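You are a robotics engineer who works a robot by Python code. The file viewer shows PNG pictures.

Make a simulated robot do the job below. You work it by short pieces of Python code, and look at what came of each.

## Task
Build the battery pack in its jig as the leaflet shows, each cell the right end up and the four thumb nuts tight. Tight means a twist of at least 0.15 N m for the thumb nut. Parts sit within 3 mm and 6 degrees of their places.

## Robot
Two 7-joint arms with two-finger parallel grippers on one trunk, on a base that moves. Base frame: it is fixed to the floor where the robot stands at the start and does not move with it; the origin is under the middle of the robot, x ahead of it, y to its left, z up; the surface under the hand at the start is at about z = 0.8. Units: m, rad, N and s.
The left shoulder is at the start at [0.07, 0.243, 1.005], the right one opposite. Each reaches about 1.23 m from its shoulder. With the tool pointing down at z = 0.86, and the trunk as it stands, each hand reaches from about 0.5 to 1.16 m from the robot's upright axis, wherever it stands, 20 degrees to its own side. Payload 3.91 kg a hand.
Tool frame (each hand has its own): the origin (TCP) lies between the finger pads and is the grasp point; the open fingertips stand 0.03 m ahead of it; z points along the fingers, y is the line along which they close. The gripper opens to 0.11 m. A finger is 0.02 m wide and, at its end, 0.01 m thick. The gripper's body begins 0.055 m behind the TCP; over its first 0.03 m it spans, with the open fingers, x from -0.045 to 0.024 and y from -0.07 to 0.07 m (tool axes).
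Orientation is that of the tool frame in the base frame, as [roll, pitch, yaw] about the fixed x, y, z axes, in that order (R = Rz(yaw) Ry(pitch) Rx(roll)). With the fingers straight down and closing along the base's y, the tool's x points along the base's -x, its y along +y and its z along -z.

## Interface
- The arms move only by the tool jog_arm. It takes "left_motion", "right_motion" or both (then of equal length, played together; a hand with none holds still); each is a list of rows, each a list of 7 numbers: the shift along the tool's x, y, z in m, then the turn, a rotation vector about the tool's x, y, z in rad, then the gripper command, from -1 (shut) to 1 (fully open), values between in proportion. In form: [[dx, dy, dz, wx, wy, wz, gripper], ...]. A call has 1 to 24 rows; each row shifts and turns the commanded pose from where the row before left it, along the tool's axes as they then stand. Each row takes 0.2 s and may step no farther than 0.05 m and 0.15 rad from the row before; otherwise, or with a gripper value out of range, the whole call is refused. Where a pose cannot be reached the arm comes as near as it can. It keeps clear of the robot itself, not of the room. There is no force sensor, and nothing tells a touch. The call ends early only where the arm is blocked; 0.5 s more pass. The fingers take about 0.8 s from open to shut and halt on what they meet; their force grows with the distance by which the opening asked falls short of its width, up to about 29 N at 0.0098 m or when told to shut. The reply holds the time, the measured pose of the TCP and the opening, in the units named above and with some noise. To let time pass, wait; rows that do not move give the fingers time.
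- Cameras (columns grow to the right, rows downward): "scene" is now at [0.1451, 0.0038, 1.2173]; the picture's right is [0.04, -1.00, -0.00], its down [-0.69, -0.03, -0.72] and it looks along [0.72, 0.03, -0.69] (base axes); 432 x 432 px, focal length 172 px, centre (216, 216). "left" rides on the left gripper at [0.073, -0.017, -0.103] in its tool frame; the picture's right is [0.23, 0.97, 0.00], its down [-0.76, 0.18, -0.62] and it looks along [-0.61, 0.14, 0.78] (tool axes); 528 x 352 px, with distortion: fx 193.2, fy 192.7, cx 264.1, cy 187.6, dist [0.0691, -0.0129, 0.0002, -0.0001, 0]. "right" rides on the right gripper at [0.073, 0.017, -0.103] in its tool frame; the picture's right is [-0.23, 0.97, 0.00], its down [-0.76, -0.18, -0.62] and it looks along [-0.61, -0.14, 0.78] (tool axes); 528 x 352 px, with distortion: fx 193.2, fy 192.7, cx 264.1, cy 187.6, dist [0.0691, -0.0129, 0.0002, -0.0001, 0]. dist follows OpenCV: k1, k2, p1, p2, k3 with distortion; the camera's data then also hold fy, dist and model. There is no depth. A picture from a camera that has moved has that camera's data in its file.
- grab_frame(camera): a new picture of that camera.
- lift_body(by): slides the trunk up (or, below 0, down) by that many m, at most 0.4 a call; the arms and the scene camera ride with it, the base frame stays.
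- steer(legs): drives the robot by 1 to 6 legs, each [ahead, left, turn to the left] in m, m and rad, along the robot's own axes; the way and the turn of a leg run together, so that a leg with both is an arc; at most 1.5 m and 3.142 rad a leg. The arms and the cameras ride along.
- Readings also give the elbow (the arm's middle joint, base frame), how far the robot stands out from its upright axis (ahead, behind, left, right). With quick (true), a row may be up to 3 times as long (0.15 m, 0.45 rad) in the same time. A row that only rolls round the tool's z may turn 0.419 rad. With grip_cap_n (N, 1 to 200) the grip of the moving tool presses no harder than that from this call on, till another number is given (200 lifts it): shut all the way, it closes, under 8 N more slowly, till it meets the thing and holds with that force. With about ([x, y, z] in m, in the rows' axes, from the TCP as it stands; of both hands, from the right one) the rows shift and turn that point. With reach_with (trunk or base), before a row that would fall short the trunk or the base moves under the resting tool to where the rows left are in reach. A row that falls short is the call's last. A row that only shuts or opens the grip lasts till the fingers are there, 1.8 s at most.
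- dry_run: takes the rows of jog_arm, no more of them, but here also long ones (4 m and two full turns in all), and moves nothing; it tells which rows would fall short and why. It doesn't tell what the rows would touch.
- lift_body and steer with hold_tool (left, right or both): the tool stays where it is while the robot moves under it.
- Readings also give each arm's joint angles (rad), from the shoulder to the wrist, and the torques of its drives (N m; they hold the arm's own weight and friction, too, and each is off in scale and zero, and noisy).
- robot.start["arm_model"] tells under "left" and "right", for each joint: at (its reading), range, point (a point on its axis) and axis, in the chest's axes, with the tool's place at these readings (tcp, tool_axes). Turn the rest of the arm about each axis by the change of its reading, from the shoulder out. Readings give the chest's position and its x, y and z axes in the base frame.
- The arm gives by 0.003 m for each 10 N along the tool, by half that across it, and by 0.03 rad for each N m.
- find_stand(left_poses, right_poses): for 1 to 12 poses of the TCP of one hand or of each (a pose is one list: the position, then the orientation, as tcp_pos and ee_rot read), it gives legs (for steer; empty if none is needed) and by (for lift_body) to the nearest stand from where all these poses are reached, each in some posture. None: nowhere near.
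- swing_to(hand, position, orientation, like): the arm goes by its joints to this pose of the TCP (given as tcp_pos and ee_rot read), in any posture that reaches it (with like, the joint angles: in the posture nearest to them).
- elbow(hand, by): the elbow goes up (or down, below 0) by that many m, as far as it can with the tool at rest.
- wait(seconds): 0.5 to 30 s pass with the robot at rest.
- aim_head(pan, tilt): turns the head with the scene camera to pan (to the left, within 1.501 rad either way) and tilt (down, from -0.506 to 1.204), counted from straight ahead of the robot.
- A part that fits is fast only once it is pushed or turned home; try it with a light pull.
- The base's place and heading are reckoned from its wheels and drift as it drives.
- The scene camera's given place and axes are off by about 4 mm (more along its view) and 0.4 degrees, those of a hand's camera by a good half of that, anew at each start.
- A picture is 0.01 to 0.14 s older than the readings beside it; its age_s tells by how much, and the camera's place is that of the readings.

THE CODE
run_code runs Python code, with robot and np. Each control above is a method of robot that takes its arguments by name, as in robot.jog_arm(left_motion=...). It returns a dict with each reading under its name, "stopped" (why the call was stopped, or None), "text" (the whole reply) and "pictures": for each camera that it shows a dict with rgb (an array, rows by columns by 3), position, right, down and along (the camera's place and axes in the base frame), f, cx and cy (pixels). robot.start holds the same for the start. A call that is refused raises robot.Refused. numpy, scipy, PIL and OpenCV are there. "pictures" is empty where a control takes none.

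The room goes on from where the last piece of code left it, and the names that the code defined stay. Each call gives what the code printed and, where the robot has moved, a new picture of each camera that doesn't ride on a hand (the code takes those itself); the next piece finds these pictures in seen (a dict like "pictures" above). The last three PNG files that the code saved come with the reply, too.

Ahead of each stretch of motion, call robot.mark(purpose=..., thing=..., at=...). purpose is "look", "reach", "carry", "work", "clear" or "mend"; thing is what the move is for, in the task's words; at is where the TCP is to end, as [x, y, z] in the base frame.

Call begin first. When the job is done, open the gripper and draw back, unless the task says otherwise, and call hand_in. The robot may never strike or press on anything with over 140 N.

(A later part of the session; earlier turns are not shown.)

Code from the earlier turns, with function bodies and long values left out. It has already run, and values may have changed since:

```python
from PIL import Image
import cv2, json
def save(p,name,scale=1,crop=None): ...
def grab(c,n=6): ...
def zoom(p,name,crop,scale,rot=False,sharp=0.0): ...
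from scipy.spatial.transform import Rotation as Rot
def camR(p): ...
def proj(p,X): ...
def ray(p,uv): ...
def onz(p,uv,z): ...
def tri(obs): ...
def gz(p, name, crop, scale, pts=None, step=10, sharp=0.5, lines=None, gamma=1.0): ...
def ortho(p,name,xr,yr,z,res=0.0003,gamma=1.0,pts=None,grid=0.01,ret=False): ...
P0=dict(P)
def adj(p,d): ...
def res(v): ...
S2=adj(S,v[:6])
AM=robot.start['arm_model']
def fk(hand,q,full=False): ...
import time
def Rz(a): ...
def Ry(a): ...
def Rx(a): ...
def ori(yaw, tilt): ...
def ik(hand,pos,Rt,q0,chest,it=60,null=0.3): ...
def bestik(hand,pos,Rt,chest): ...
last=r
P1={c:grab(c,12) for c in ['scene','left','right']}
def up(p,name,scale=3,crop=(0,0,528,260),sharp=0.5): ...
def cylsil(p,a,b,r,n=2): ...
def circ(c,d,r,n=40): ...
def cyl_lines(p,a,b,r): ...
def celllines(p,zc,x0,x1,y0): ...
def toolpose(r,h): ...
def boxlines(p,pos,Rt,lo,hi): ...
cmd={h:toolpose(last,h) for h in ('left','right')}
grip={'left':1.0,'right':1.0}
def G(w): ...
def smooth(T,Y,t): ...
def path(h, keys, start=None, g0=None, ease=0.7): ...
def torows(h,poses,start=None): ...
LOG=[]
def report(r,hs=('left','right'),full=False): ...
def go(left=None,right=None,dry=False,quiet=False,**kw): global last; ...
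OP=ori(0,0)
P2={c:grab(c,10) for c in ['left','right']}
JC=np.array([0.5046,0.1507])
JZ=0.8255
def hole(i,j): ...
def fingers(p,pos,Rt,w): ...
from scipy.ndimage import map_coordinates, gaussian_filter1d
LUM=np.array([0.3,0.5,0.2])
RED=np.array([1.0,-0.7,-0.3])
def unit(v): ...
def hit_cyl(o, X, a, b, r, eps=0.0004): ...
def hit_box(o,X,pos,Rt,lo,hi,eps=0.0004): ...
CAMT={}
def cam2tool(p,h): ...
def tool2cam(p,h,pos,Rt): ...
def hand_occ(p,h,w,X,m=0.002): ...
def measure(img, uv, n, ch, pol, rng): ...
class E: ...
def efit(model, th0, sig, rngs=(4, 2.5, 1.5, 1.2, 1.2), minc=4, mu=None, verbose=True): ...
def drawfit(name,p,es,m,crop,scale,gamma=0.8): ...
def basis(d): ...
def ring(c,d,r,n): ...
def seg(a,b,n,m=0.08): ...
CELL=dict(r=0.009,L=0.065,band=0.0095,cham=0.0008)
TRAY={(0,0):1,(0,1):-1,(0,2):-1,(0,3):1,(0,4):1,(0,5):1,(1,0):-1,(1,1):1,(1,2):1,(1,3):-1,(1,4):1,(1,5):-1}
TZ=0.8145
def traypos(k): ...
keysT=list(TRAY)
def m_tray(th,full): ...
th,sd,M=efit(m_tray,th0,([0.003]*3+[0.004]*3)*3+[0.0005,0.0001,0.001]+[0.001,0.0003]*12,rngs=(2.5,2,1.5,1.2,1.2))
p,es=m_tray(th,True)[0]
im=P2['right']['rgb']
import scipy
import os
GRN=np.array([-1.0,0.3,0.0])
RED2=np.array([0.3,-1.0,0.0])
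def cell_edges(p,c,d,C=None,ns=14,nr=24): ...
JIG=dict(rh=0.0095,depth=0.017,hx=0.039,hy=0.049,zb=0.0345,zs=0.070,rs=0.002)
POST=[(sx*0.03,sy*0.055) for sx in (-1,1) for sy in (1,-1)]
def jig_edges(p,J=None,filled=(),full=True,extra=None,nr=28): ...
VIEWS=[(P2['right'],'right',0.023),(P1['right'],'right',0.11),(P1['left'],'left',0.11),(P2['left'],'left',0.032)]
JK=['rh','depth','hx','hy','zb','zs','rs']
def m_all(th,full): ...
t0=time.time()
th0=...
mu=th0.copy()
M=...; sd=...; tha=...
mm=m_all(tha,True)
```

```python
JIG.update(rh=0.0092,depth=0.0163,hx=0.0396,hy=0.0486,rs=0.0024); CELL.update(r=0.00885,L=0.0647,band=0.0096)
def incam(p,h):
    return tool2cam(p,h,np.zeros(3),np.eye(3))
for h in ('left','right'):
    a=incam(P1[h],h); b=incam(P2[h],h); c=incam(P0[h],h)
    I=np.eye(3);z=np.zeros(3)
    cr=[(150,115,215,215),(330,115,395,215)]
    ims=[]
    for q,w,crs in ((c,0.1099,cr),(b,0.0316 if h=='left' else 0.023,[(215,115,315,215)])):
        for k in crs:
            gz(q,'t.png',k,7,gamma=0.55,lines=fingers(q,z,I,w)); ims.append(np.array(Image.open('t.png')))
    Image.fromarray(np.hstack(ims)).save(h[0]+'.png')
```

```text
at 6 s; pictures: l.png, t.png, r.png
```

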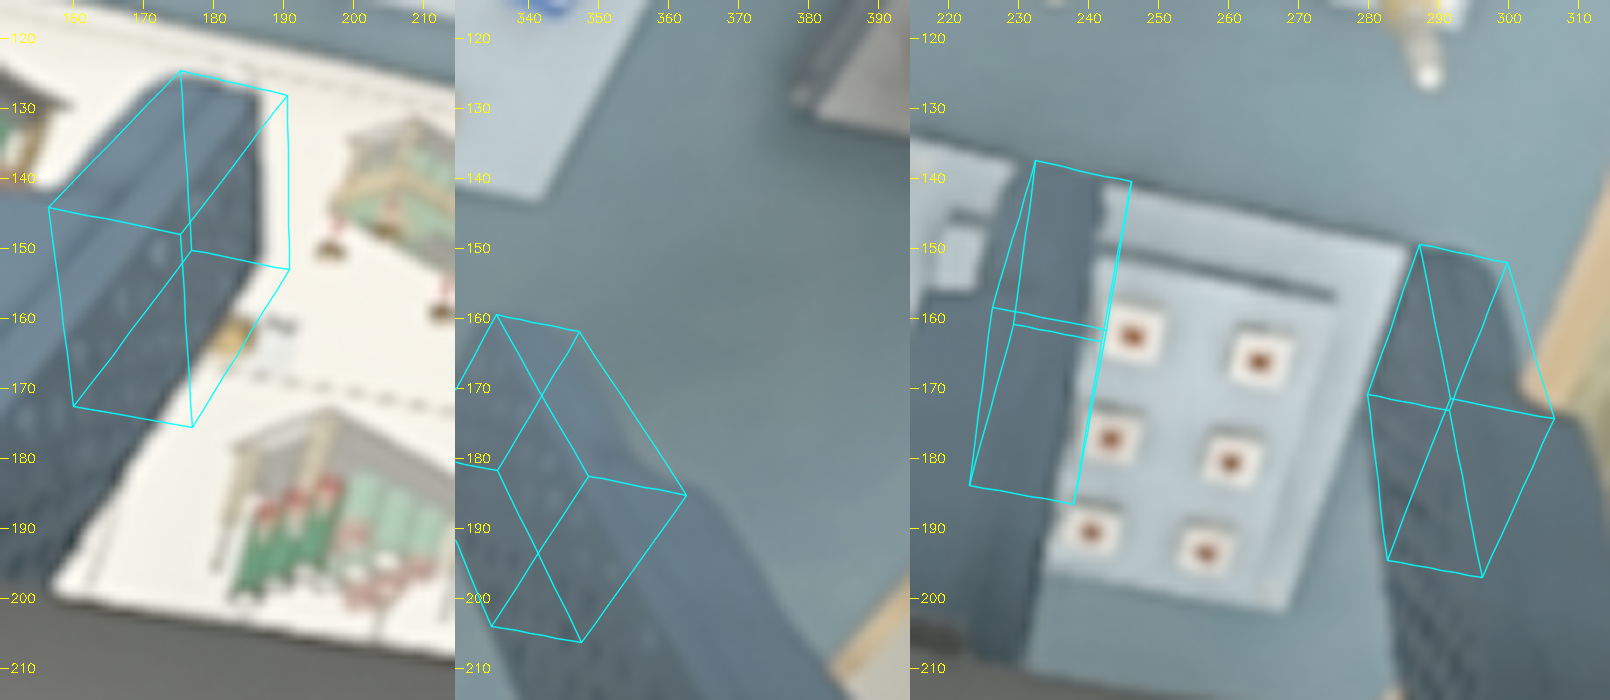

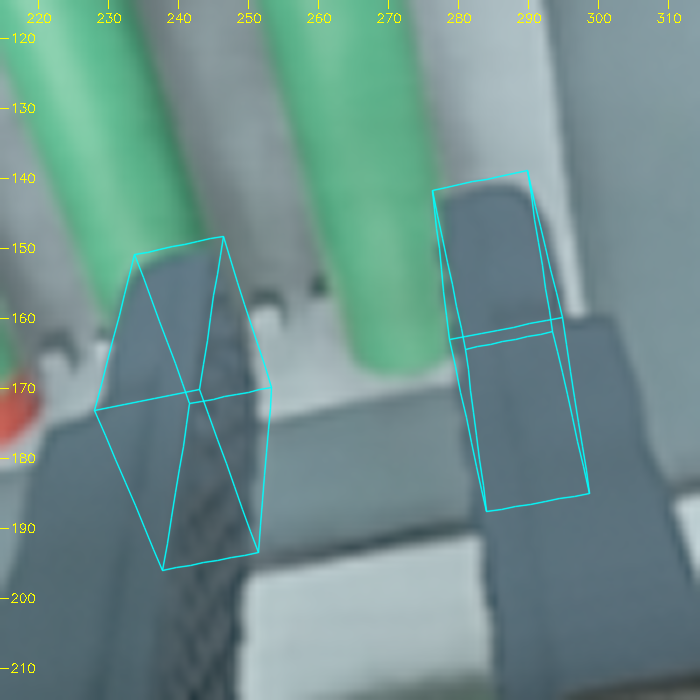

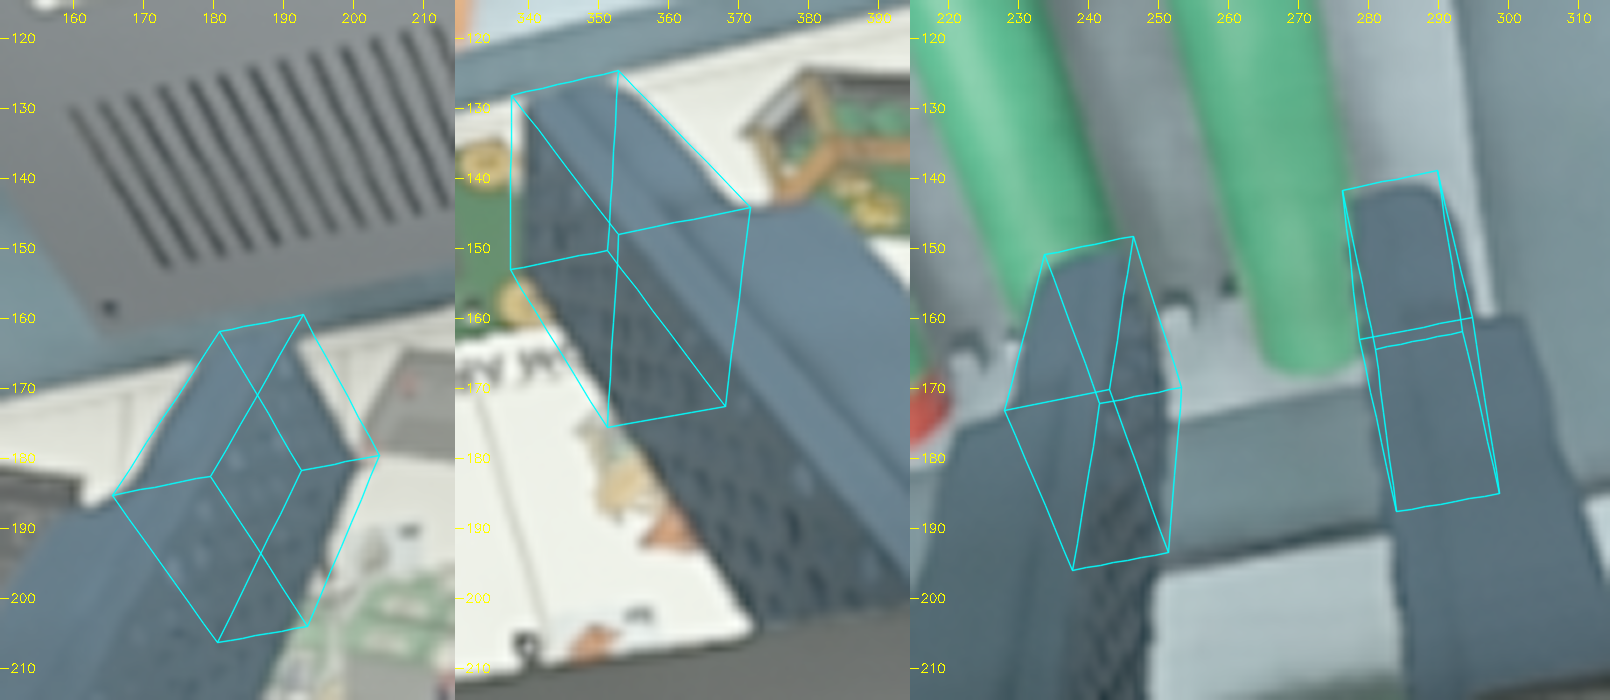

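```python
def finger_edges(w,dl,dz,xw,o):
    es=[]
    for s in (1,-1):
        y=s*(w/2+dl); z=0.03+dz
        face=(o[1]-y)*s<-0.002
        X,T=seg((-xw*0.7,y,z),(xw*0.7,y,z),8); es.append(E(X,T,(0,-s,0),LUM,tag='tipin',vis=np.full(8,face)))
        X,T=seg((-xw,y,-0.015),(-xw,y,0.026),14); es.append(E(X,T,(0,-s,0),LUM,tag='back',vis=np.full(14,face)))
        X,T=seg((xw,y+s*0.001,z),(xw,y+s*0.006,z),5); es.append(E(X,T,(0,0,1),LUM,tag='tiptop'))
    return es
def blob(p,uv,r=7):
    u,v=int(round(uv[0])),int(round(uv[1])); a=(np.asarray(p['rgb'])@LUM)[v-r:v+r+1,u-r-3:u+r+4]
    ringv=np.median(np.concatenate([a[0],a[-1],a[:,0],a[:,-1]])); m=(a<ringv*0.72).astype(np.uint8)
    ys,xs=np.nonzero(m); hull=cv2.convexHull(np.stack([xs,ys],1)); Mo=cv2.moments(hull)
    return np.array([u-r-3+Mo['m10']/Mo['m00'],v-r+Mo['m01']/Mo['m00']])
scr={'left':[(527.5-x/3,259.5-y/3) for x,y in ((1218,131),(990,103),(540,37),(375,12))],'right':[(527.5-x/3,259.5-y/3) for x,y in ((1056,14),(590,78),(356,110))]}
for h in scr: print(h,np.round(scr[h],1))
FV=[(incam(P0['left'],'left'),0,0.1099),(incam(P1['left'],'left'),0,0.1099),(incam(P2['left'],'left'),0,0.0316),(incam(P0['right'],'right'),1,0.1099),(incam(P1['right'],'right'),1,0.1099),(incam(P2['right'],'right'),1,0.023)]
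def m_f(th,full):
    out=[]
    for p0,k,w in FV:
        p=adj(p0,th[6*k:6*k+6]); out.append((p,finger_edges(w,th[12],th[13],th[14],p0['position'])))
    return out
thf,sd,M=efit(m_f,[0]*12+[0.001,0,0.01],([0.0015]*3+[0.003]*3)*2+[0.001,0.0003,0.0005],rngs=(3,2,1.5,1.2),minc=8)
print(thf*1000); print(sd*1000)
# screws on the face x=0.024
for k,h in enumerate(('left','right')):
    p=adj(FV[3*k][0],thf[6*k:6*k+6])
    for uv in scr[h]:
        d=ray(p,uv); print(h,1000*(p['position']+d*(0.018-p['position'][0])/d[0]))
```

```text
left [[121.5 215.8]
 [197.5 225.2]
 [347.5 247.2]
 [402.5 255.5]]
right [[175.5 254.8]
 [330.8 233.5]
 [408.8 222.8]]
  fit n 244 mad 0.10 {'back': (138, -0.0, 0.08), 'tipin': (67, -0.03, 0.17), 'tiptop': (39, -0.05, 0.19)}
[-0.0757  1.297  -0.6238 -2.6851  0.0001 -0.5346 -0.379  -0.2666  1.7571 -4.4175 -0.1685  0.9264  0.8167 -0.0453  9.7482]
[0.3807 0.3678 0.5308 1.9854 2.7009 1.7565 0.3757 0.38   0.5284 2.0259 2.7081 2.0221 0.1336 0.2903 0.0801]
left [ 18.     -48.6146 -60.1056]
left [ 18.     -25.8455 -59.8569]
left [ 18.      29.6029 -59.776 ]
left [ 18.      52.4324 -59.5108]
right [ 18.     -28.9164 -60.3413]
right [ 18.      26.2481 -61.1149]
right [ 18.      48.8878 -60.9079]
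at 6 s; pictures: none, as the robot has not moved
```

```python
for k,h in enumerate(('left','right')):
    p=adj(FV[3*k][0],thf[6*k:6*k+6]); CAMT[h]=(p['position'].copy(),camR(p))
DEV={}
for n in (0,3):
    h=VIEWS[n][1]; pos,Rt=cam2tool(mm[n][0],h); DEV[h]=pos-cmd[h][0]; print(h,pos,1000*DEV[h],1000*Rot.from_matrix(Rt@cmd[h][1].T).as_rotvec())
TP={k:traypos(k)+Rot.from_rotvec([0,0,tha[37]]).apply(traypos(k)-traypos((0,0)))-(traypos(k)-traypos((0,0)))+tha[34:37]+[tha[38+2*i],tha[39+2*i],0] for i,k in enumerate(keysT)}
for k in TP: print(k,TP[k])
def pickpos(k,s=1): return TP[k]+[0.0065*s,0,0.03-0.006]
tgt=pickpos((1,0))-DEV['right']; print(tgt)
robot.mark(purpose='reach',thing='cell',at=list(map(float,tgt)))
go(right=[(2,tgt+[0,0,0.024],None,None),(4,tgt,None,None)])
pa=grab('right',6)
def loc_tray(p0,h,w,have,init=None,verbose=True,jig=True,filled=()):
    def m(th,full):
        p=adj(p0,th);es=[]
        for k in have:
            for e in cell_edges(p,TP[k],(TRAY[k],0,0)):
                if full: e.vis=e.vis&~hand_occ(p,h,w,e.X)&(e.X[:,2]>0.8075)
                es.append(e)
        if jig: es+=jig_edges(p,filled=filled,full=full,extra=lambda X:hand_occ(p,h,w,X))
        return [(p,es)]
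    th,sd,M=efit(m,np.zeros(6) if init is None else init,[0.003]*3+[0.005]*3,rngs=(4,3,2,1.5,1.2),mu=np.zeros(6),verbose=verbose)
    p=adj(p0,th);pos,Rt=cam2tool(p,h)
    print('  ',h,'at',pos,'dev',np.round(1000*(pos-cmd[h][0]),2),'mrad',np.round(1000*Rot.from_matrix(Rt@cmd[h][1].T).as_rotvec(),1),'sd',np.round(sd[:3]*1000,2),'adj',np.round(th*1000,1))
    return p,pos,Rt,M,m(th,True)[0][1]
def guess(p,h,dev=None): return tool2cam(p,h,cmd[h][0]+(DEV[h] if dev is None else dev),cmd[h][1])
have=list(keysT)
p,pos,Rt,M,es=loc_tray(guess(pa,'right'),'right',0.023,have)
drawfit('r.png',p,es,M[0],(100,0,420,220),5)
```

```text
right [ 0.5601 -0.0038  0.8781] [-2.3905 -2.9684  0.061 ] [-0.5933 -2.3086  4.848 ]
left [0.5038 0.2072 1.0016] [-1.1985 -2.8272  1.6262] [-3.3752 -5.191  -0.4145]
(0, 0) [ 0.4729 -0.0003  0.8137]
(0, 1) [ 0.4724 -0.0323  0.8137]
(0, 2) [ 0.4724 -0.0644  0.8137]
(0, 3) [ 0.4725 -0.0964  0.8137]
(0, 4) [ 0.4725 -0.1282  0.8137]
(0, 5) [ 0.4724 -0.1603  0.8137]
(1, 0) [ 0.5561 -0.0004  0.8137]
(1, 1) [ 0.5562 -0.0325  0.8137]
(1, 2) [ 0.5562 -0.0645  0.8137]
(1, 3) [ 0.556  -0.0965  0.8137]
(1, 4) [ 0.5563 -0.1285  0.8137]
(1, 5) [ 0.556  -0.1605  0.8137]
[0.565  0.0026 0.8376]
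t7.3 right [0.564  0.0025 0.8381] dev mm [-1.  -0.1  0.5] mrad [2.6 1.  3.6] w 0.023 q [ 1.65  0.47 -1.62  1.7  -1.51  1.54 -1.92] tau [54.57 -0.92 21.59 -0.78  0.13  0.4  -0.36]
  fit n 448 mad 0.27 {'band': (76, -0.01, 0.15), 'hx': (1, 0.15, 0.15), 'hy': (8, -0.21, 0.21), 'minus': (78, -0.17, 0.21), 'plus': (61, 0.14, 0.3), 'rim': (31, -0.13, 0.13), 'rside': (33, -0.14, 0.48), 'side': (156, -0.51, 0.51), 'stud': (4, 0.03, 0.08)}
   right at [0.5626 0.0004 0.8366] dev [-2.36 -2.17 -0.98] mrad [-1.4 -3.1  4.7] sd [0.18 0.13 0.08] adj [-0.4  0.6 -1.3 -1.4 -3.1  4.7]
at 7 s; pictures: scene, r.png
```

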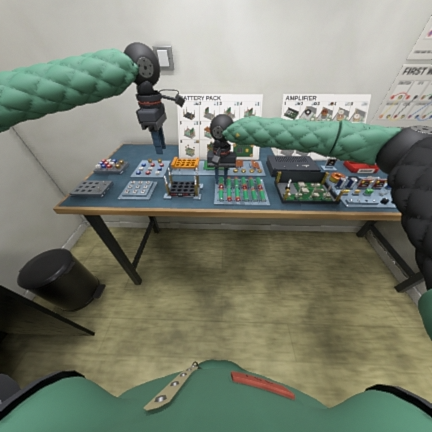

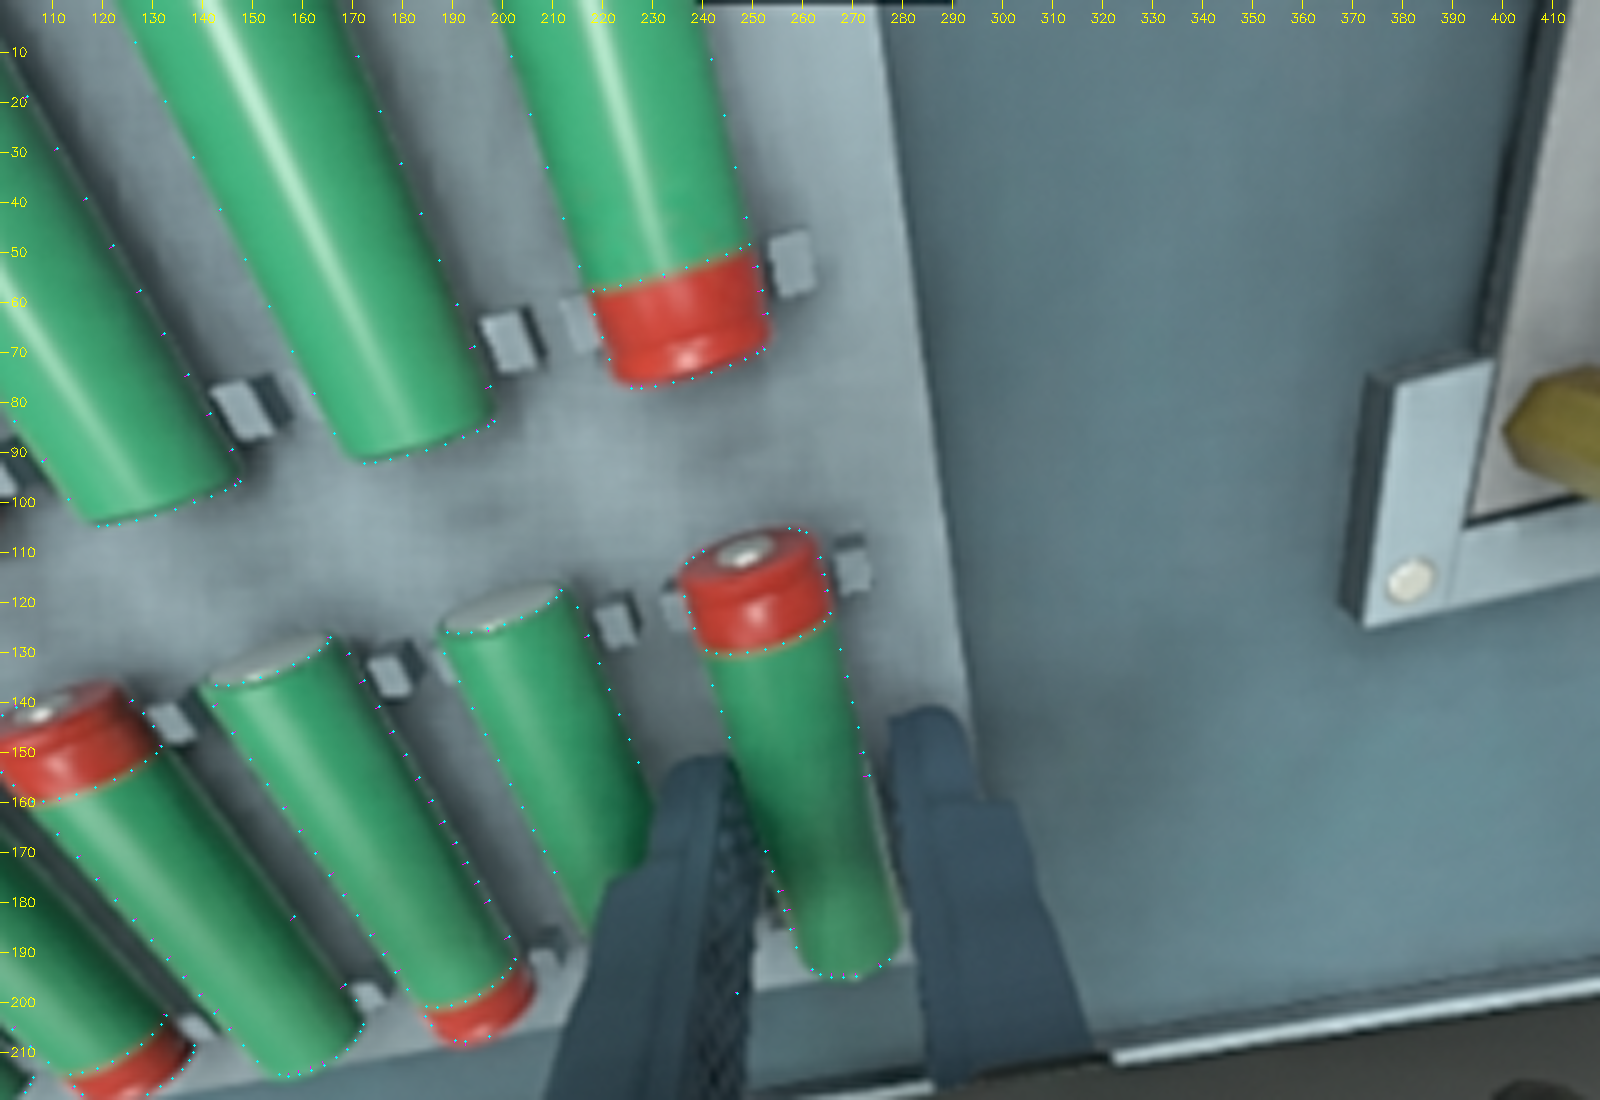

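```python
from scipy.spatial import cKDTree
def boxpts(lo,hi,d=0.008):
    g=np.stack(np.meshgrid(*[np.linspace(a,b,max(2,int(np.ceil((b-a)/d))+1)) for a,b in zip(lo,hi)],indexing='ij'),-1).reshape(-1,3)
    return g[(np.isclose(g,lo)|np.isclose(g,hi)).any(1)]
def handpts(h,w):
    s=-1 if h=='left' else 1
    B=[((-0.045,-0.07,-0.105),(0.028,0.07,-0.055)),((-0.035,-0.035,-0.15),(0.035,0.035,-0.105)),((0.055,0.017*s-0.018,-0.135),(0.1,0.017*s+0.018,-0.088)),((-0.045,-0.045,-0.245),(0.045,0.045,-0.15))]
    F=[]
    for k in (1,-1):
        F+=[((-0.01,min(k*w/2,k*(w/2+0.01)),0),(0.01,max(k*w/2,k*(w/2+0.01)),0.03)),((-0.012,min(k*w/2,k*(w/2+0.016)),-0.055),(0.012,max(k*w/2,k*(w/2+0.016)),0))]
    return np.vstack([boxpts(*b) for b in B]),np.vstack([boxpts(*b,d=0.004) for b in F])
ENV=np.vstack([boxpts((JC[0]+sx-0.003,JC[1]+sy-0.003,0.81),(JC[0]+sx+0.003,JC[1]+sy+0.003,0.896),0.004) for sx,sy in POST]+[boxpts((0.465,0.10,0.81),(0.545,0.2,0.875)),boxpts((0.44,-0.40,0.80),(0.60,-0.215,0.855)),boxpts((0.62,-0.42,0.80),(0.78,-0.215,0.845)),boxpts((0.44,-0.17,0.80),(0.59,0.01,0.823)),boxpts((0.785,-0.2,0.80),(0.87,0.22,1.11),0.015)])
ENVT=cKDTree(ENV)
def clear(left=None,right=None):
    pl={h:((k if len(k[0])==3 else path(h,k)) if k else [(cmd[h][0],cmd[h][1],grip[h])]) for h,k in (('left',left),('right',right))}
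    n=max(len(v) for v in pl.values());out=[]
    for i in range(n):
        Q={}
        for h in pl:
            x,Rm,g=pl[h][min(i,len(pl[h])-1)];b,f=handpts(h,max(0.017,(g+1)*0.055));Q[h]=(x+DEV[h]+b@Rm.T,x+DEV[h]+f@Rm.T)
        out.append([ENVT.query(Q['left'][0])[0].min(),ENVT.query(Q['left'][1])[0].min(),ENVT.query(Q['right'][0])[0].min(),ENVT.query(Q['right'][1])[0].min(),cKDTree(np.vstack(Q['left'])).query(np.vstack(Q['right']))[0].min()])
    for nme,v in zip(['Lbody','Lfing','Rbody','Rfing','L-R'],np.array(out).T): print('%6s'%nme,np.round(v*1000).astype(int))
OH=np.array([[0,1,0],[0,0,1],[1,0,0.]])
DEV['right']=np.array([-0.0024,-0.0022,-0.0008])
HO=np.array([0.505,0.150,0.955])   # cell axis, height of the right fingers
HR=HO+[0,-0.023,0]-DEV['right']; HL=HO+[0,0,0.039+0.021]-DEV['left']
def k_present(p0):
    return [(2,p0+[0,0,0.03],None,-1),(17,HR+[0,-0.035,0],OH,None),(3,HR,None,None)]
def present_path():
    p0,R0=cmd['right']
    a=path('right',[(2,p0+[0,0,0.03],None,-1),(6,[0.5*(p0[0]+HR[0]),p0[1]+0.2*(HR[1]-p0[1]),0.94],None,None),(10,HR+[0,-0.035,0],None,None),(3,HR,None,None)])
    b=path('right',[(2,None,None,-1),(17,None,OH,None),(2,None,None,None)])
    return [(x[0],y[1],-1) for x,y in zip(a,b)]
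pr=present_path()
kl=[(11,None,None,None),(7,HL+[0,0.0,0.022],None,G(0.032)),(3,None,None,None)]
clear(kl,pr); go(kl,pr,dry=True);
```

```text
Lbody [161 161 161 161 161 161 161 161 161 161 161 164 169 175 182 188 193 196 196 196 196]
 Lfing [ 76  76  76  76  76  76  76  76  76  76  76  79  84  90  99 107 115 118 118 118 118]
 Rbody [ 24  34  50  67  85 101 113 120 115 109 102  97  93  90  88  78  69  59  45  32  25]
 Rfing [ 2 14 26 39 52 50 46 44 41 38 37 36 38 36 37 40 45 46 47 47 47]
   L-R [62 62 69 74 77 71 70 67 66 68 72 72 70 67 65 57 50 46 42 42 42]
left 21 max step 0.012899464938313239 0.0
right 21 max step 0.01738315986168215 0.14161572420415608
every row is in reach
at 7 s; pictures: scene
```

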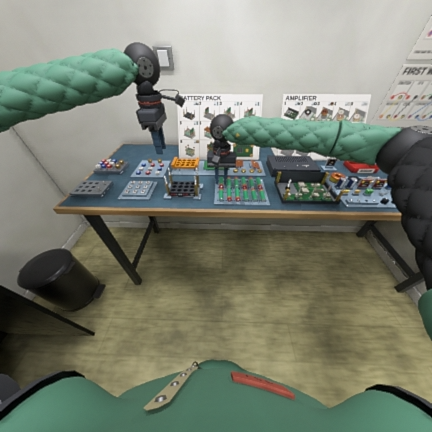

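```python
def shut(h,g=-1,**kw):
    return go(**{h:[(cmd[h][0],cmd[h][1],g)]},**kw)
r=shut('right')
assert 0.012<r['right_grip_width']<0.02
robot.mark(purpose='carry',thing='cell',at=list(map(float,HR)))
r=go(kl,present_path())
print(r['right_elbow'],r['left_elbow'])
P3={c:grab(c,10) for c in ['left','right']}
gz(P3['left'],'l.png',(130,0,400,230),5);gz(P3['right'],'r.png',(130,0,400,230),5)
```

```text
t7.9 right [0.5637 0.0027 0.8366] dev mm [-1.3  0.1 -1. ] mrad [0.6 3.  3.6] w 0.0168 q [ 1.65  0.47 -1.62  1.7  -1.51  1.54 -1.92] tau [54.2  -1.38 21.59 -1.16  0.12  0.47 -0.28]
time_s: 12.5
left_tcp_pos: [0.5057, 0.1504, 1.0374]
left_ee_rot: [-3.139, -0.002, -1.573]
left_grip_width: 0.0316
left_joint angles: [1.873, 0.744, -1.522, 1.841, 1.848, -1.749, 2.702]
left_joint torques: [40.51, -6.32, 19.39, -5.85, 0.16, -0.17, 0.07]
left_elbow: [0.2594, 0.5747, 1.1307]
right_tcp_pos: [0.5034, 0.1091, 0.9623]
right_ee_rot: [2.053, -1.561, 2.669]
right_grip_width: 0.0168
right_joint angles: [1.243, 0.611, -1.23, 1.894, -0.731, 0.429, -1.026]
right_joint torques: [37.7, 1.02, 15.46, -4.79, 0.04, -0.11, -0.3]
right_elbow: [0.2933, -0.5281, 0.8668]
left joints allow a turn about the tool's z of: [5.76, -0.349]
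right joints allow a turn about the tool's z of: [5.585, -2.269]
trunk travel left (down, up): [-0.45, 0.49]
robot x, y, heading: [-0.217, -0.0004, -0.004]
stands out: [0.793, 0.27, 0.665, 0.611]
chest position: [-0.2122, 0.0009, 1.0047]
chest axes: [[1.0, -0.0049, -0.0058], [0.0049, 1.0, -0.0015], [0.0058, 0.0015, 1.0]]
head pan, tilt: [0.042, 0.757]
stopped in row 21 (right hand): the arm was blocked; the commanded pose is now the measured one
Traceback (most recent call last):
  File "code23", line 7, in <module>
    r=go(kl,present_path())
  File "code13", line 54, in go
    print(r['text']); raise RuntimeError('stopped: '+str(r['stopped']))
                      ^^^^^^^^^^^^^^^^^^^^^^^^^^^^^^^^^^^^^^^^^^^^^^^^^
RuntimeError: stopped: stopped in row 21 (right hand): the arm was blocked; the commanded pose is now the measured one
at 13 s; pictures: scene
```

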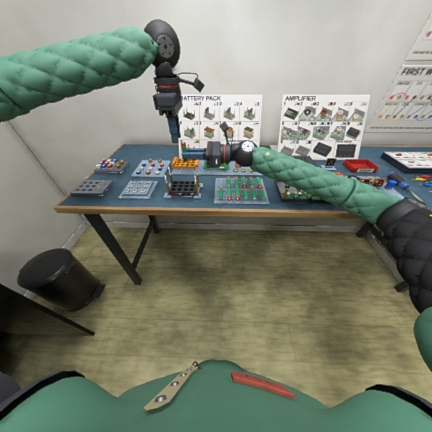

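```python
P3={c:grab(c,8) for c in ['scene','left','right']}
a=np.hstack([P1['scene']['rgb'][120:250,200:432]]);
gz(P3['scene'],'t.png',(200,120,432,250),6);A=np.array(Image.open('t.png'));gz(P1['scene'],'t.png',(200,120,432,250),6);B=np.array(Image.open('t.png'))
Image.fromarray(np.vstack([A,B])).save('s.png')
zoom(P3['left'],'l.png',(0,0,528,260),3);zoom(P3['right'],'r.png',(0,0,528,260),3)
C=np.array(last['chest axes']).T
x,Rr,Ps,As=fk('right',last['right_joint angles'],True); print(Ps@C.T+last['chest position'])
```

```text
[[-0.1527 -0.1556  1.0059]
 [-0.1531 -0.2422  1.0059]
 [-0.0276 -0.3359  0.9637]
 [ 0.2885 -0.5261  0.8706]
 [ 0.3781 -0.3915  0.8982]
 [ 0.4951 -0.0817  0.9725]
 [ 0.4947 -0.0267  0.9723]]
at 13 s; pictures: s.png, l.png, r.png
```

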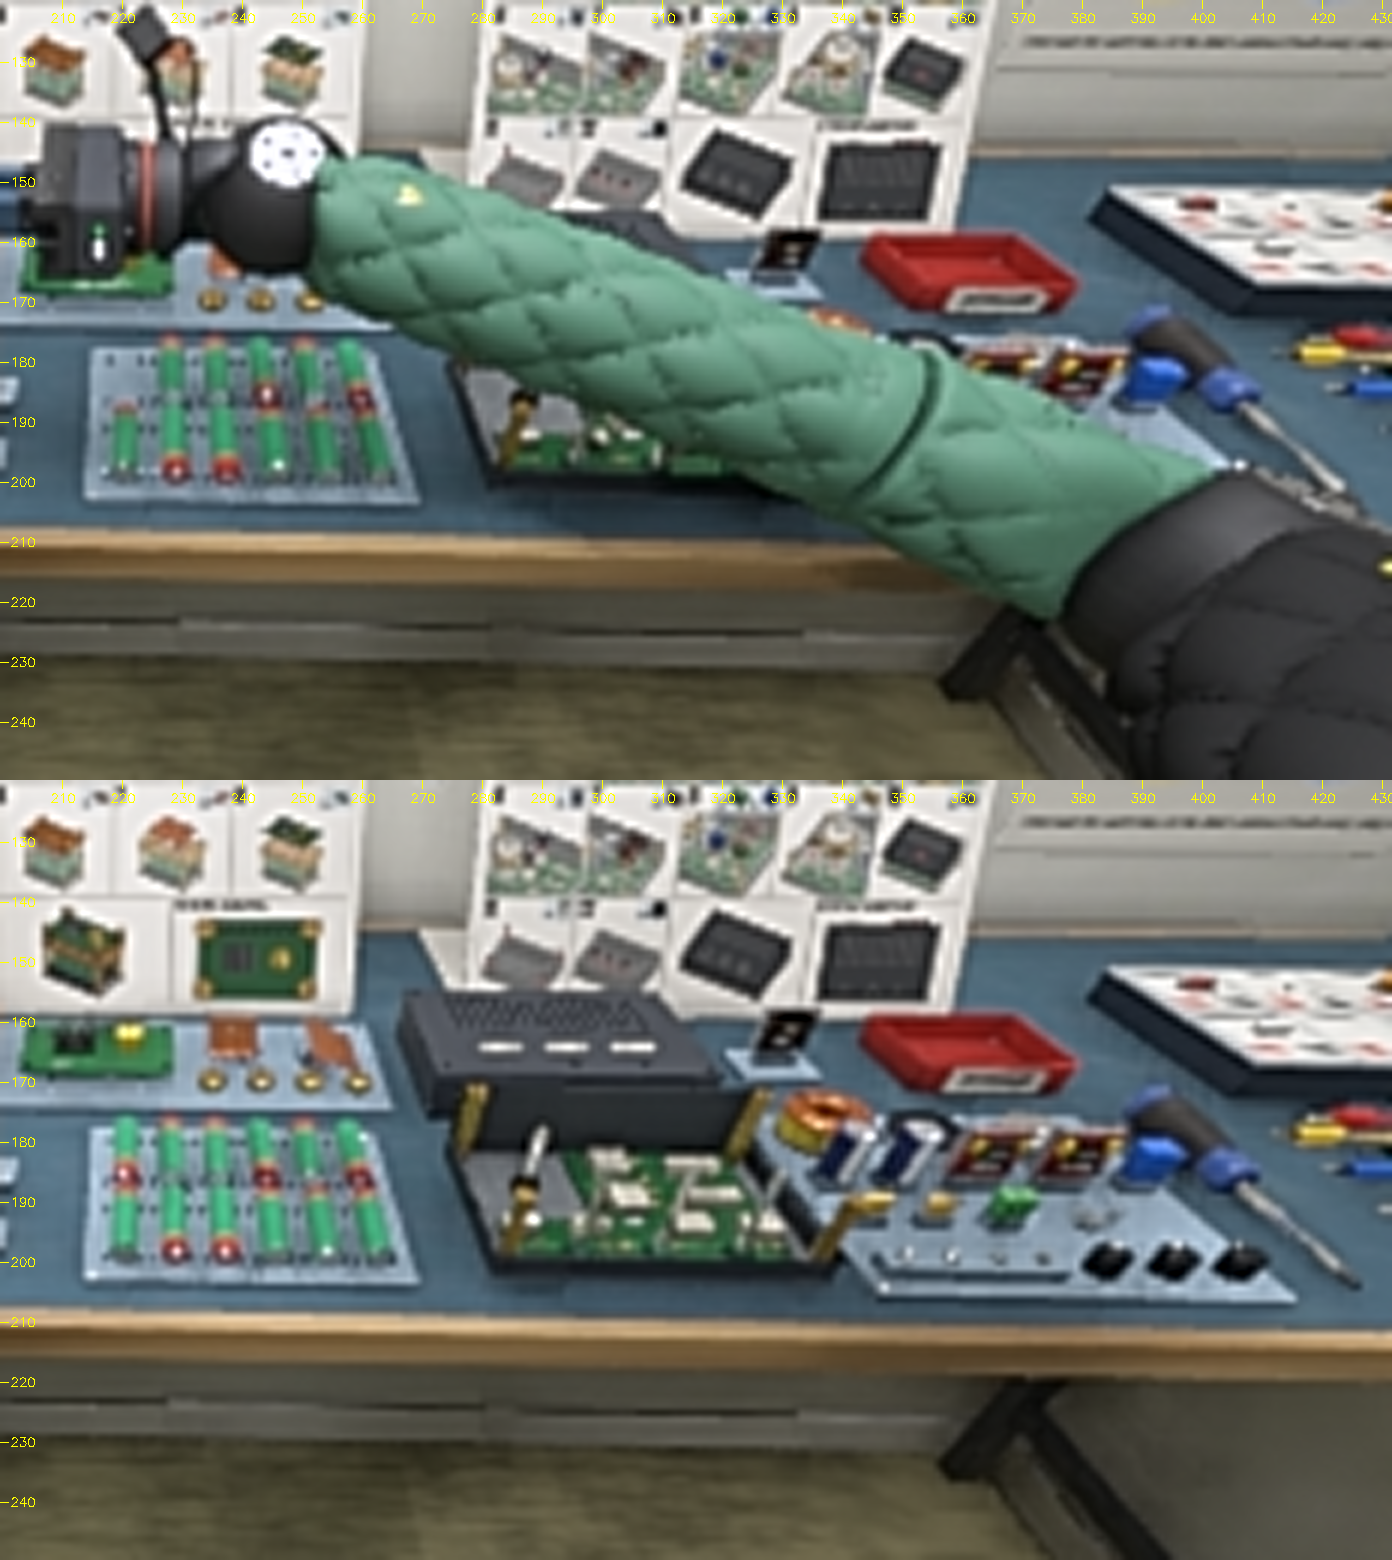

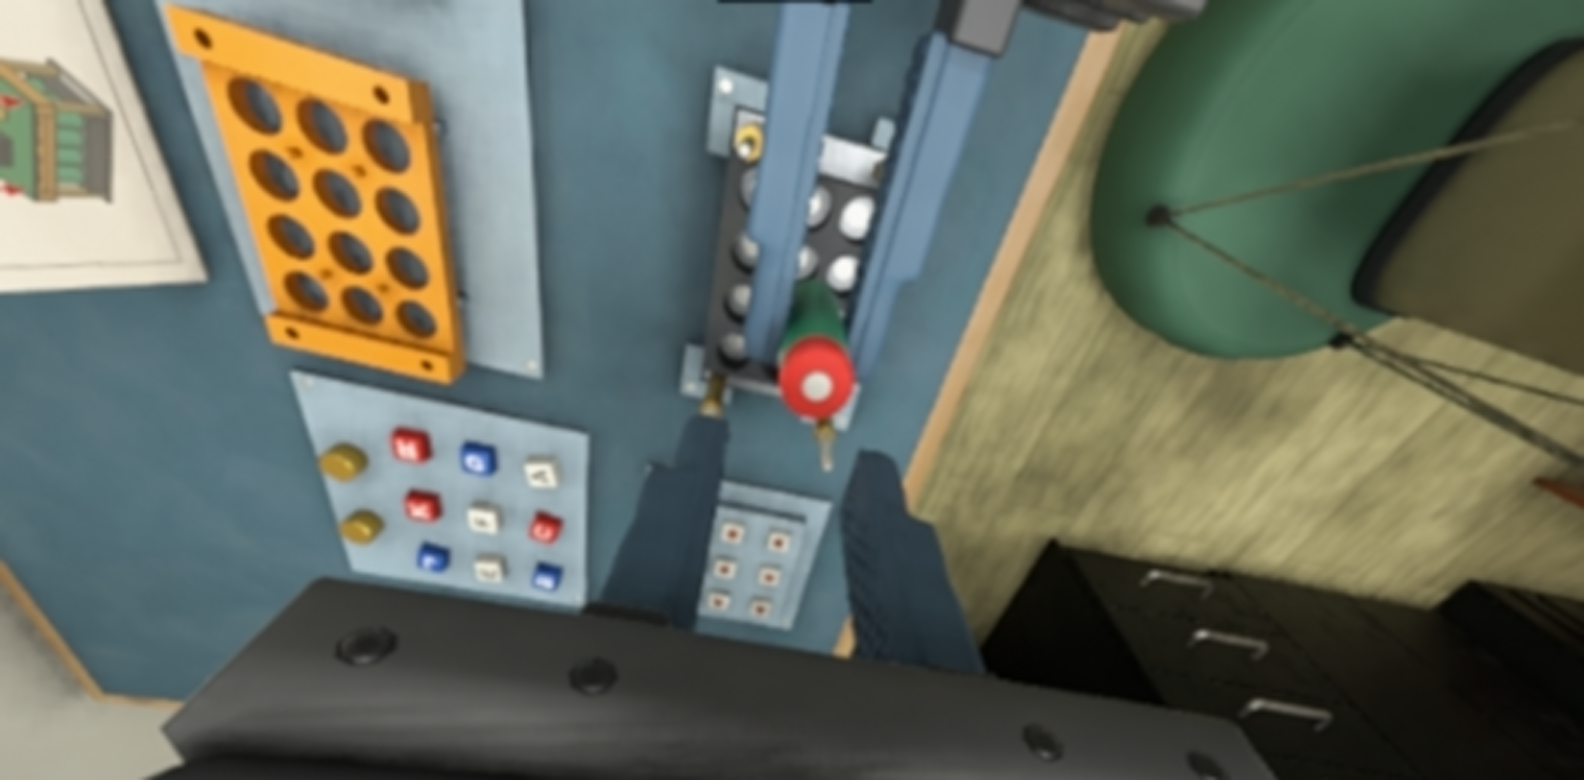

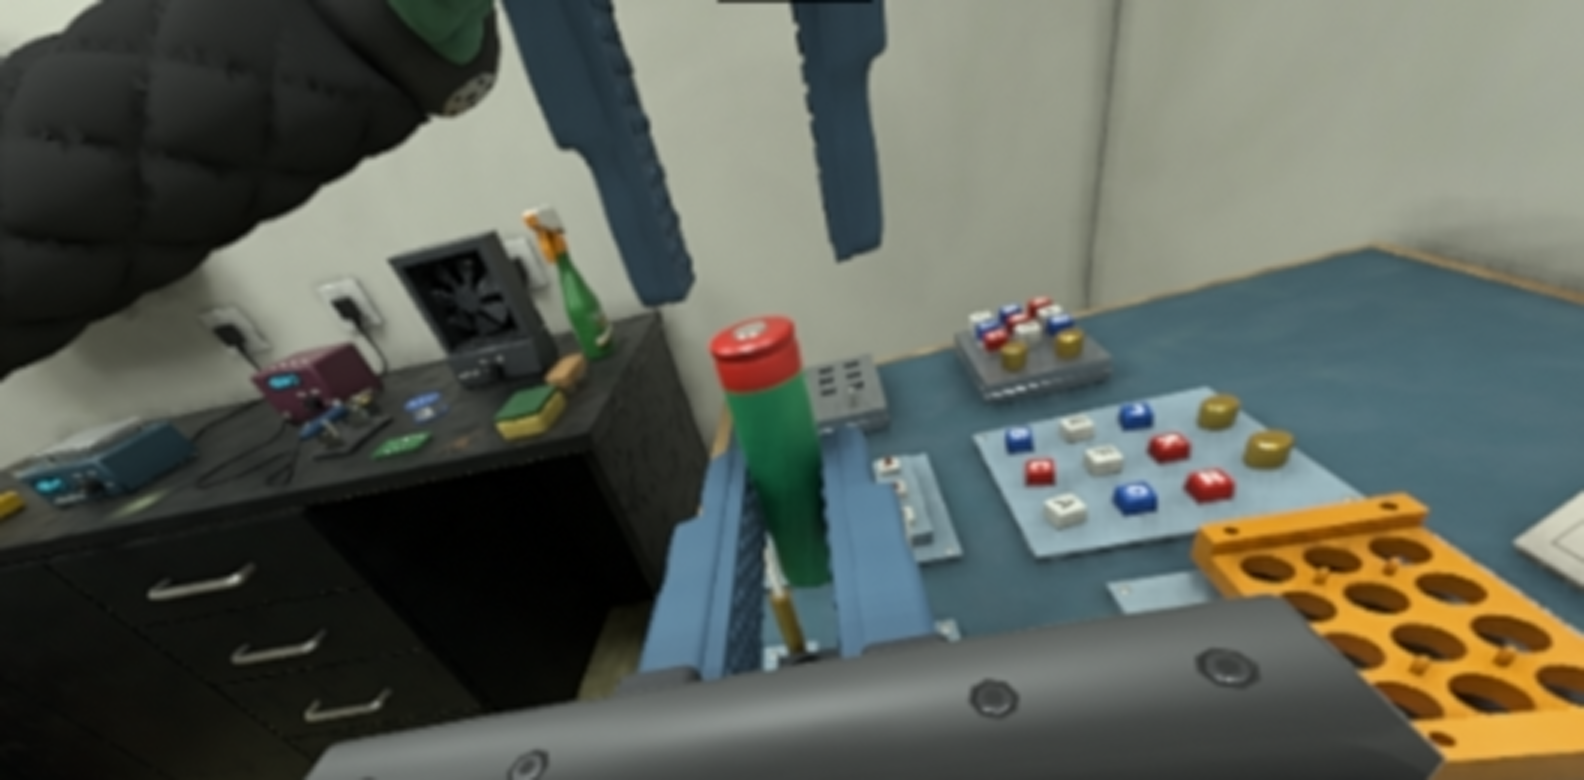

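```python
def track(hand,q,poses,chest,W=None):
    q=np.array(q,float);out=[];W=np.ones(7) if W is None else W
    x0,R0=fk(hand,q); off=None
    for x,Rt,g in poses:
        for it in range(4):
            xx,Rr,Ps,As=fk(hand,q,True)
            e=np.concatenate([x-chest-xx,Rot.from_matrix(Rt@Rr.T).as_rotvec()]);J=np.vstack([np.cross(As,xx-Ps).T,As.T])
            Jw=J/W; q=q+(Jw.T@np.linalg.solve(Jw@Jw.T+1e-6*np.eye(6),e))/W
        out.append((q.copy(),fk(hand,q,True)[2]+chest))
    return out
chest=np.array([-0.2108+0.0115,0.0,0.9915])
qp=LOG[-2][1]['right_joint angles']; print(qp)
o=track('right',qp,pr,chest)
for q,Ps in o[::4]: print(np.round(q,2),Ps[3])
print(last['right_joint angles'])
AMP=np.array([tri([(P1['right'],(527.5-x/3,259.5-y/3)),(P0['scene'] and S2,uv)])[0] for (x,y),uv in (((874,493),(311,239)),((1180,418),(386,241)),((817,307),(296.5,207.5)),((882,352),(311.5,218)))])
print(AMP)
```

```text
[1.648, 0.466, -1.62, 1.696, -1.511, 1.543, -1.922]
[ 1.66  0.47 -1.61  1.69 -1.48  1.56 -1.92] [ 0.3583 -0.4534  1.04  ]
[ 1.65  0.49 -1.5   1.65 -1.26  1.56 -1.79] [ 0.3533 -0.4653  1.0379]
[ 1.55  0.54 -1.37  1.66 -1.    1.38 -1.53] [ 0.3428 -0.4914  0.9948]
[ 1.4   0.61 -1.27  1.74 -0.83  1.04 -1.28] [ 0.3216 -0.5214  0.9287]
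[ 1.27  0.63 -1.22  1.86 -0.75  0.62 -1.08] [ 0.3016 -0.5345  0.8715]
[ 1.25  0.58 -1.25  1.88 -0.76  0.39 -0.99] [ 0.3122 -0.5112  0.8577]
[1.243, 0.611, -1.23, 1.894, -0.731, 0.429, -1.026]
[[ 0.4452 -0.2424  0.8495]
 [ 0.4461 -0.4437  0.8462]
 [ 0.5703 -0.2412  0.8527]
 [ 0.5296 -0.2766  0.8462]]
at 13 s; pictures: none, as the robot has not moved
```

```python
def swivel(hand,q,dz,chest):
    q=np.array(q,float);x0,R0,Ps,As=fk(hand,q,True);z0=Ps[3][2]
    for it in range(400):
        xx,Rr,Ps,As=fk(hand,q,True);J=np.vstack([np.cross(As,xx-Ps).T,As.T]);n=np.linalg.svd(J)[2][-1]
        dzn=(fk(hand,q+1e-4*n,True)[2][3][2]-Ps[3][2])/1e-4; rem=z0+dz-Ps[3][2]
        e=np.concatenate([x0-xx,Rot.from_matrix(R0@Rr.T).as_rotvec()])
        q=q+np.linalg.pinv(J)@e+n*np.clip(rem/dzn,-0.02,0.02)
        if abs(rem)<1e-4:break
    return q
AMPT=cKDTree(np.vstack([boxpts((0.435,-0.455,0.8),(0.585,-0.232,0.853)),boxpts((0.40,-0.9,0.76),(0.8,0.3,0.803),0.02),boxpts((0.44,-0.75,0.8),(0.62,-0.46,0.845))]))
def forearm(Ps): return AMPT.query(np.linspace(Ps[3],Ps[5],25))[0].min()
print('at the block',forearm(o[-1][1]))
def mk_present(p0,R0,HR,OH):
    a=path('right',[(2,p0+[0,0,0.03],None,-1),(6,[0.5*(p0[0]+HR[0]),p0[1]+0.2*(HR[1]-p0[1]),HR[2]-0.012],None,None),(10,HR+[0,-0.03,0],None,None),(3,HR,None,None)],start=(p0,R0))
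    b=path('right',[(2,None,None,-1),(17,None,OH,None),(2,None,None,None)],start=(p0,R0))
    return [(x[0],y[1],-1) for x,y in zip(a,b)]
ORDER=[((1,0),1),((0,1),1),((0,2),1),((1,1),1),((0,0),1),((1,2),1),((1,3),1),((1,5),1),((1,4),-1),((0,3),1),((0,4),1),((0,5),1)]
for lift in (0,0.1):
  for ez in (0.98,1.04,1.10):
    ch=chest+[0,0,lift]; HRt=HR+[0,0,0.015]
    q=track('right',last['right_joint angles'],[(HRt,OH,0)]*3,ch)[-1][0]; q=swivel('right',q,ez-(fk('right',q,True)[2][3][2]+ch[2]),ch)
    res_=[];mg=9;dq=0;rg=np.array(AM['right']['range'])
    for k,s in ORDER[1:]:
        R0=OP if s>0 else ori(180,0); p0=pickpos(k,s)-DEV['right']; f=mk_present(p0,R0,HRt,OH)
        o2=track('right',q,f[::-1]+[(p0,R0,0)]+f,ch);q=o2[-1][0];Q=np.array([a for a,b in o2])
        mg=min(mg,np.minimum(Q-rg[:,0],rg[:,1]-Q).min());dq=max(dq,np.abs(np.diff(Q,axis=0)).max())
        res_.append((min(forearm(b) for a,b in o2),o2[21][1][3][2],o2[-1][1][3][2]))
    print(lift,ez,'clear',np.round(np.array(res_)[:,0],2),'elb pick',np.round(np.array(res_)[[0,-1],1],2),'elb pres',np.round(np.array(res_)[[0,-1],2],2),'margin %.2f dq %.2f'%(mg,dq),np.round(q,2))
```

```text
at the block 0.059375552775125066
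0 0.98 clear [0.12 0.12 0.12 0.12 0.12 0.12 0.12 0.12 0.13 0.13 0.13] elb pick [1.24 1.25] elb pres [0.98 1.  ] margin -0.66 dq 0.15 [ 1.59  0.62 -1.65  1.89  0.21  0.31 -1.79]
0 1.04 clear [0.14 0.14 0.14 0.14 0.14 0.14 0.14 0.14 0.15 0.15 0.15] elb pick [1.35 1.37] elb pres [1.04 1.07] margin -0.77 dq 0.15 [ 1.76  0.59 -1.86  1.89  0.69  0.38 -2.19]
0 1.1 clear [0.16 0.16 0.16 0.16 0.16 0.16 0.16 0.16 0.16 0.16 0.16] elb pick [1.4 1.4] elb pres [1.1  1.12] margin -0.81 dq 0.17 [ 1.85  0.56 -1.98  1.89  0.9   0.44 -2.36]
0.1 0.98 clear [0.12 0.12 0.12 0.12 0.12 0.12 0.12 0.12 0.13 0.13 0.13] elb pick [1.25 1.25] elb pres [0.98 1.  ] margin -0.64 dq 0.15 [ 1.36  0.61 -1.55  1.86 -0.04  0.32 -1.72]
0.1 1.04 clear [0.14 0.14 0.14 0.14 0.14 0.14 0.14 0.14 0.15 0.15 0.15] elb pick [1.39 1.42] elb pres [1.04 1.08] margin -0.78 dq 0.16 [ 1.54  0.6  -1.78  1.86  0.52  0.36 -2.2 ]
0.1 1.1 clear [0.16 0.16 0.16 0.16 0.16 0.16 0.16 0.16 0.17 0.17 0.17] elb pick [1.44 1.46] elb pres [1.1  1.13] margin -0.84 dq 0.21 [ 1.68  0.56 -1.96  1.86  0.84  0.44 -2.45]
at 13 s; pictures: none, as the robot has not moved
```

```python
for lift,ez in ((0,0.96),(0,0.985)):
    ch=chest+[0,0,lift]; HRt=HR+[0,0,0.015]
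    q=track('right',last['right_joint angles'],[(HRt,OH,0)]*3,ch)[-1][0]; q=swivel('right',q,ez-(fk('right',q,True)[2][3][2]+ch[2]),ch)
    print(ez,np.round(q,2))
    for k,s in ORDER[1:]:
        R0=OP if s>0 else ori(180,0); p0=pickpos(k,s)-DEV['right']; f=mk_present(p0,R0,HRt,OH)
        o2=track('right',q,f[::-1]+[(p0,R0,0)]+f,ch);q=o2[-1][0];Q=np.array([a for a,b in o2])
        print(k,s,'clear %.3f margin %.2f'%(min(forearm(b) for a,b in o2),np.minimum(Q-rg[:,0],rg[:,1]-Q).min()),np.round(Q[21],2),o2[21][1][3])
```

```text
0.96 [ 1.49  0.62 -1.52  1.89 -0.14  0.31 -1.49]
(0, 1) 1 clear 0.113 margin 0.51 [ 2.02  0.49 -2.06  1.92 -1.26  1.21 -1.87] [ 0.3098 -0.47    1.1948]
(0, 2) 1 clear 0.114 margin 0.51 [ 2.02  0.56 -2.06  1.95 -1.28  1.23 -1.89] [ 0.2971 -0.4999  1.1867]
(1, 1) 1 clear 0.114 margin 0.51 [ 1.98  0.44 -2.06  1.72 -1.23  1.24 -2.02] [ 0.3283 -0.4447  1.1791]
(0, 0) 1 clear 0.115 margin 0.48 [ 2.04  0.42 -2.08  1.9  -1.22  1.17 -1.85] [ 0.3185 -0.4344  1.2116]
(1, 2) 1 clear 0.115 margin 0.51 [ 1.98  0.5  -2.06  1.74 -1.24  1.25 -2.04] [ 0.3174 -0.4719  1.1749]
(1, 3) 1 clear 0.115 margin 0.51 [ 1.97  0.55 -2.05  1.76 -1.26  1.27 -2.07] [ 0.3056 -0.4993  1.1674]
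(1, 5) 1 clear 0.116 margin 0.53 [ 1.96  0.67 -2.04  1.79 -1.31  1.31 -2.13] [ 0.2787 -0.5509  1.1493]
(1, 4) -1 clear 0.116 margin -0.58 [ 2.49 -0.26 -3.15  1.81  0.34  0.7  -0.11] [ 0.2045 -0.102   1.3878]
(0, 3) 1 clear 0.117 margin 0.47 [ 2.04  0.6  -2.09  1.97 -1.28  1.22 -1.93] [ 0.2808 -0.5233  1.1903]
(0, 4) 1 clear 0.117 margin 0.47 [ 2.04  0.66 -2.09  1.98 -1.3   1.24 -1.97] [ 0.2653 -0.5508  1.1814]
(0, 5) 1 clear 0.118 margin 0.47 [ 2.04  0.72 -2.09  2.   -1.32  1.26 -2.  ] [ 0.2482 -0.5773  1.1719]
0.985 [ 1.55  0.62 -1.59  1.89  0.06  0.3  -1.66]
(0, 1) 1 clear 0.123 margin 0.34 [ 2.15  0.42 -2.22  1.92 -1.14  1.07 -1.93] [ 0.2946 -0.4356  1.255 ]
(0, 2) 1 clear 0.123 margin 0.33 [ 2.15  0.48 -2.23  1.95 -1.17  1.08 -1.95] [ 0.2834 -0.4652  1.2498]
(1, 1) 1 clear 0.124 margin 0.34 [ 2.09  0.37 -2.23  1.72 -1.09  1.11 -2.08] [ 0.3157 -0.4122  1.2346]
(0, 0) 1 clear 0.125 margin 0.31 [ 2.18  0.33 -2.26  1.9  -1.08  1.02 -1.93] [ 0.2985 -0.393   1.2755]
(1, 2) 1 clear 0.125 margin 0.32 [ 2.11  0.42 -2.25  1.74 -1.1   1.11 -2.1 ] [ 0.3054 -0.4372  1.2348]
(1, 3) 1 clear 0.126 margin 0.31 [ 2.11  0.47 -2.25  1.76 -1.12  1.12 -2.13] [ 0.295  -0.4643  1.2304]
(1, 5) 1 clear 0.126 margin 0.31 [ 2.11  0.59 -2.25  1.79 -1.17  1.16 -2.18] [ 0.2715 -0.5182  1.2155]
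(1, 4) -1 clear 0.127 margin -0.67 [ 2.48 -0.36 -3.23  1.81  0.51  0.74 -0.25] [ 0.1975 -0.0563  1.3747]
(0, 3) 1 clear 0.129 margin 0.23 [ 2.23  0.48 -2.34  1.97 -1.12  1.02 -2.02] [ 0.2632 -0.4705  1.2761]
(0, 4) 1 clear 0.130 margin 0.21 [ 2.24  0.54 -2.35  1.98 -1.14  1.03 -2.05] [ 0.2503 -0.4984  1.2704]
(0, 5) 1 clear 0.131 margin 0.19 [ 2.24  0.6  -2.37  2.   -1.16  1.05 -2.08] [ 0.2359 -0.5257  1.2635]
at 13 s; pictures: none, as the robot has not moved
```

```python
robot.mark(purpose='mend',thing='cell',at=[0.5034,0.1091,0.9623])
r=robot.elbow(hand='right',by=0.1); last=r; print(r['text'])
P3={c:grab(c,10) for c in ['scene','left','right']}
gz(P3['scene'],'t.png',(200,120,432,250),6);A=np.array(Image.open('t.png'));gz(P1['scene'],'t.png',(200,120,432,250),6);B=np.array(Image.open('t.png'))
Image.fromarray(np.vstack([A,B])).save('s.png')
for h in ('left','right'):
    p,Rm=toolpose(r,h); print(h,p,1000*(p-cmd[h][0]),1000*Rot.from_matrix(Rm@cmd[h][1].T).as_rotvec())
```

```text
time_s: 14.7
left_tcp_pos: [0.5077, 0.1518, 1.0381]
left_ee_rot: [-3.139, -0.002, -1.573]
left_grip_width: 0.0316
left_joint angles: [1.874, 0.749, -1.52, 1.852, 1.847, -1.745, 2.707]
left_joint torques: [39.2, -5.58, 18.47, -5.55, 0.02, -0.08, 0.08]
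left_elbow: [0.2555, 0.581, 1.1371]
right_tcp_pos: [0.5046, 0.1073, 0.9633]
right_ee_rot: [2.24, -1.561, 2.478]
right_grip_width: 0.0168
right_joint angles: [1.478, 0.649, -1.524, 1.901, -0.133, 0.333, -1.525]
right_joint torques: [49.3, 0.4, 21.43, 1.15, 0.37, 0.45, -0.29]
right_elbow: [0.2994, -0.5467, 0.9686]
trunk travel left (down, up): [-0.45, 0.49]
robot x, y, heading: [-0.217, -0.0004, -0.004]
stands out: [0.781, 0.27, 0.666, 0.618]
chest position: [-0.2066, -0.0005, 1.0063]
chest axes: [[0.9999, -0.0051, -0.0103], [0.0051, 1.0, -0.0006], [0.0103, 0.0005, 0.9999]]
head pan, tilt: [0.042, 0.757]
left [0.5077 0.1518 1.0381] [ 1.5015 -1.0272  2.7262] [-2.0029 -2.5904 -2.2011]
right [0.5046 0.1073 0.9633] [ -2.8 -21.9   7.5] [-6.0557 -7.7004  5.611 ]
at 15 s; pictures: scene, t.png, s.png
```

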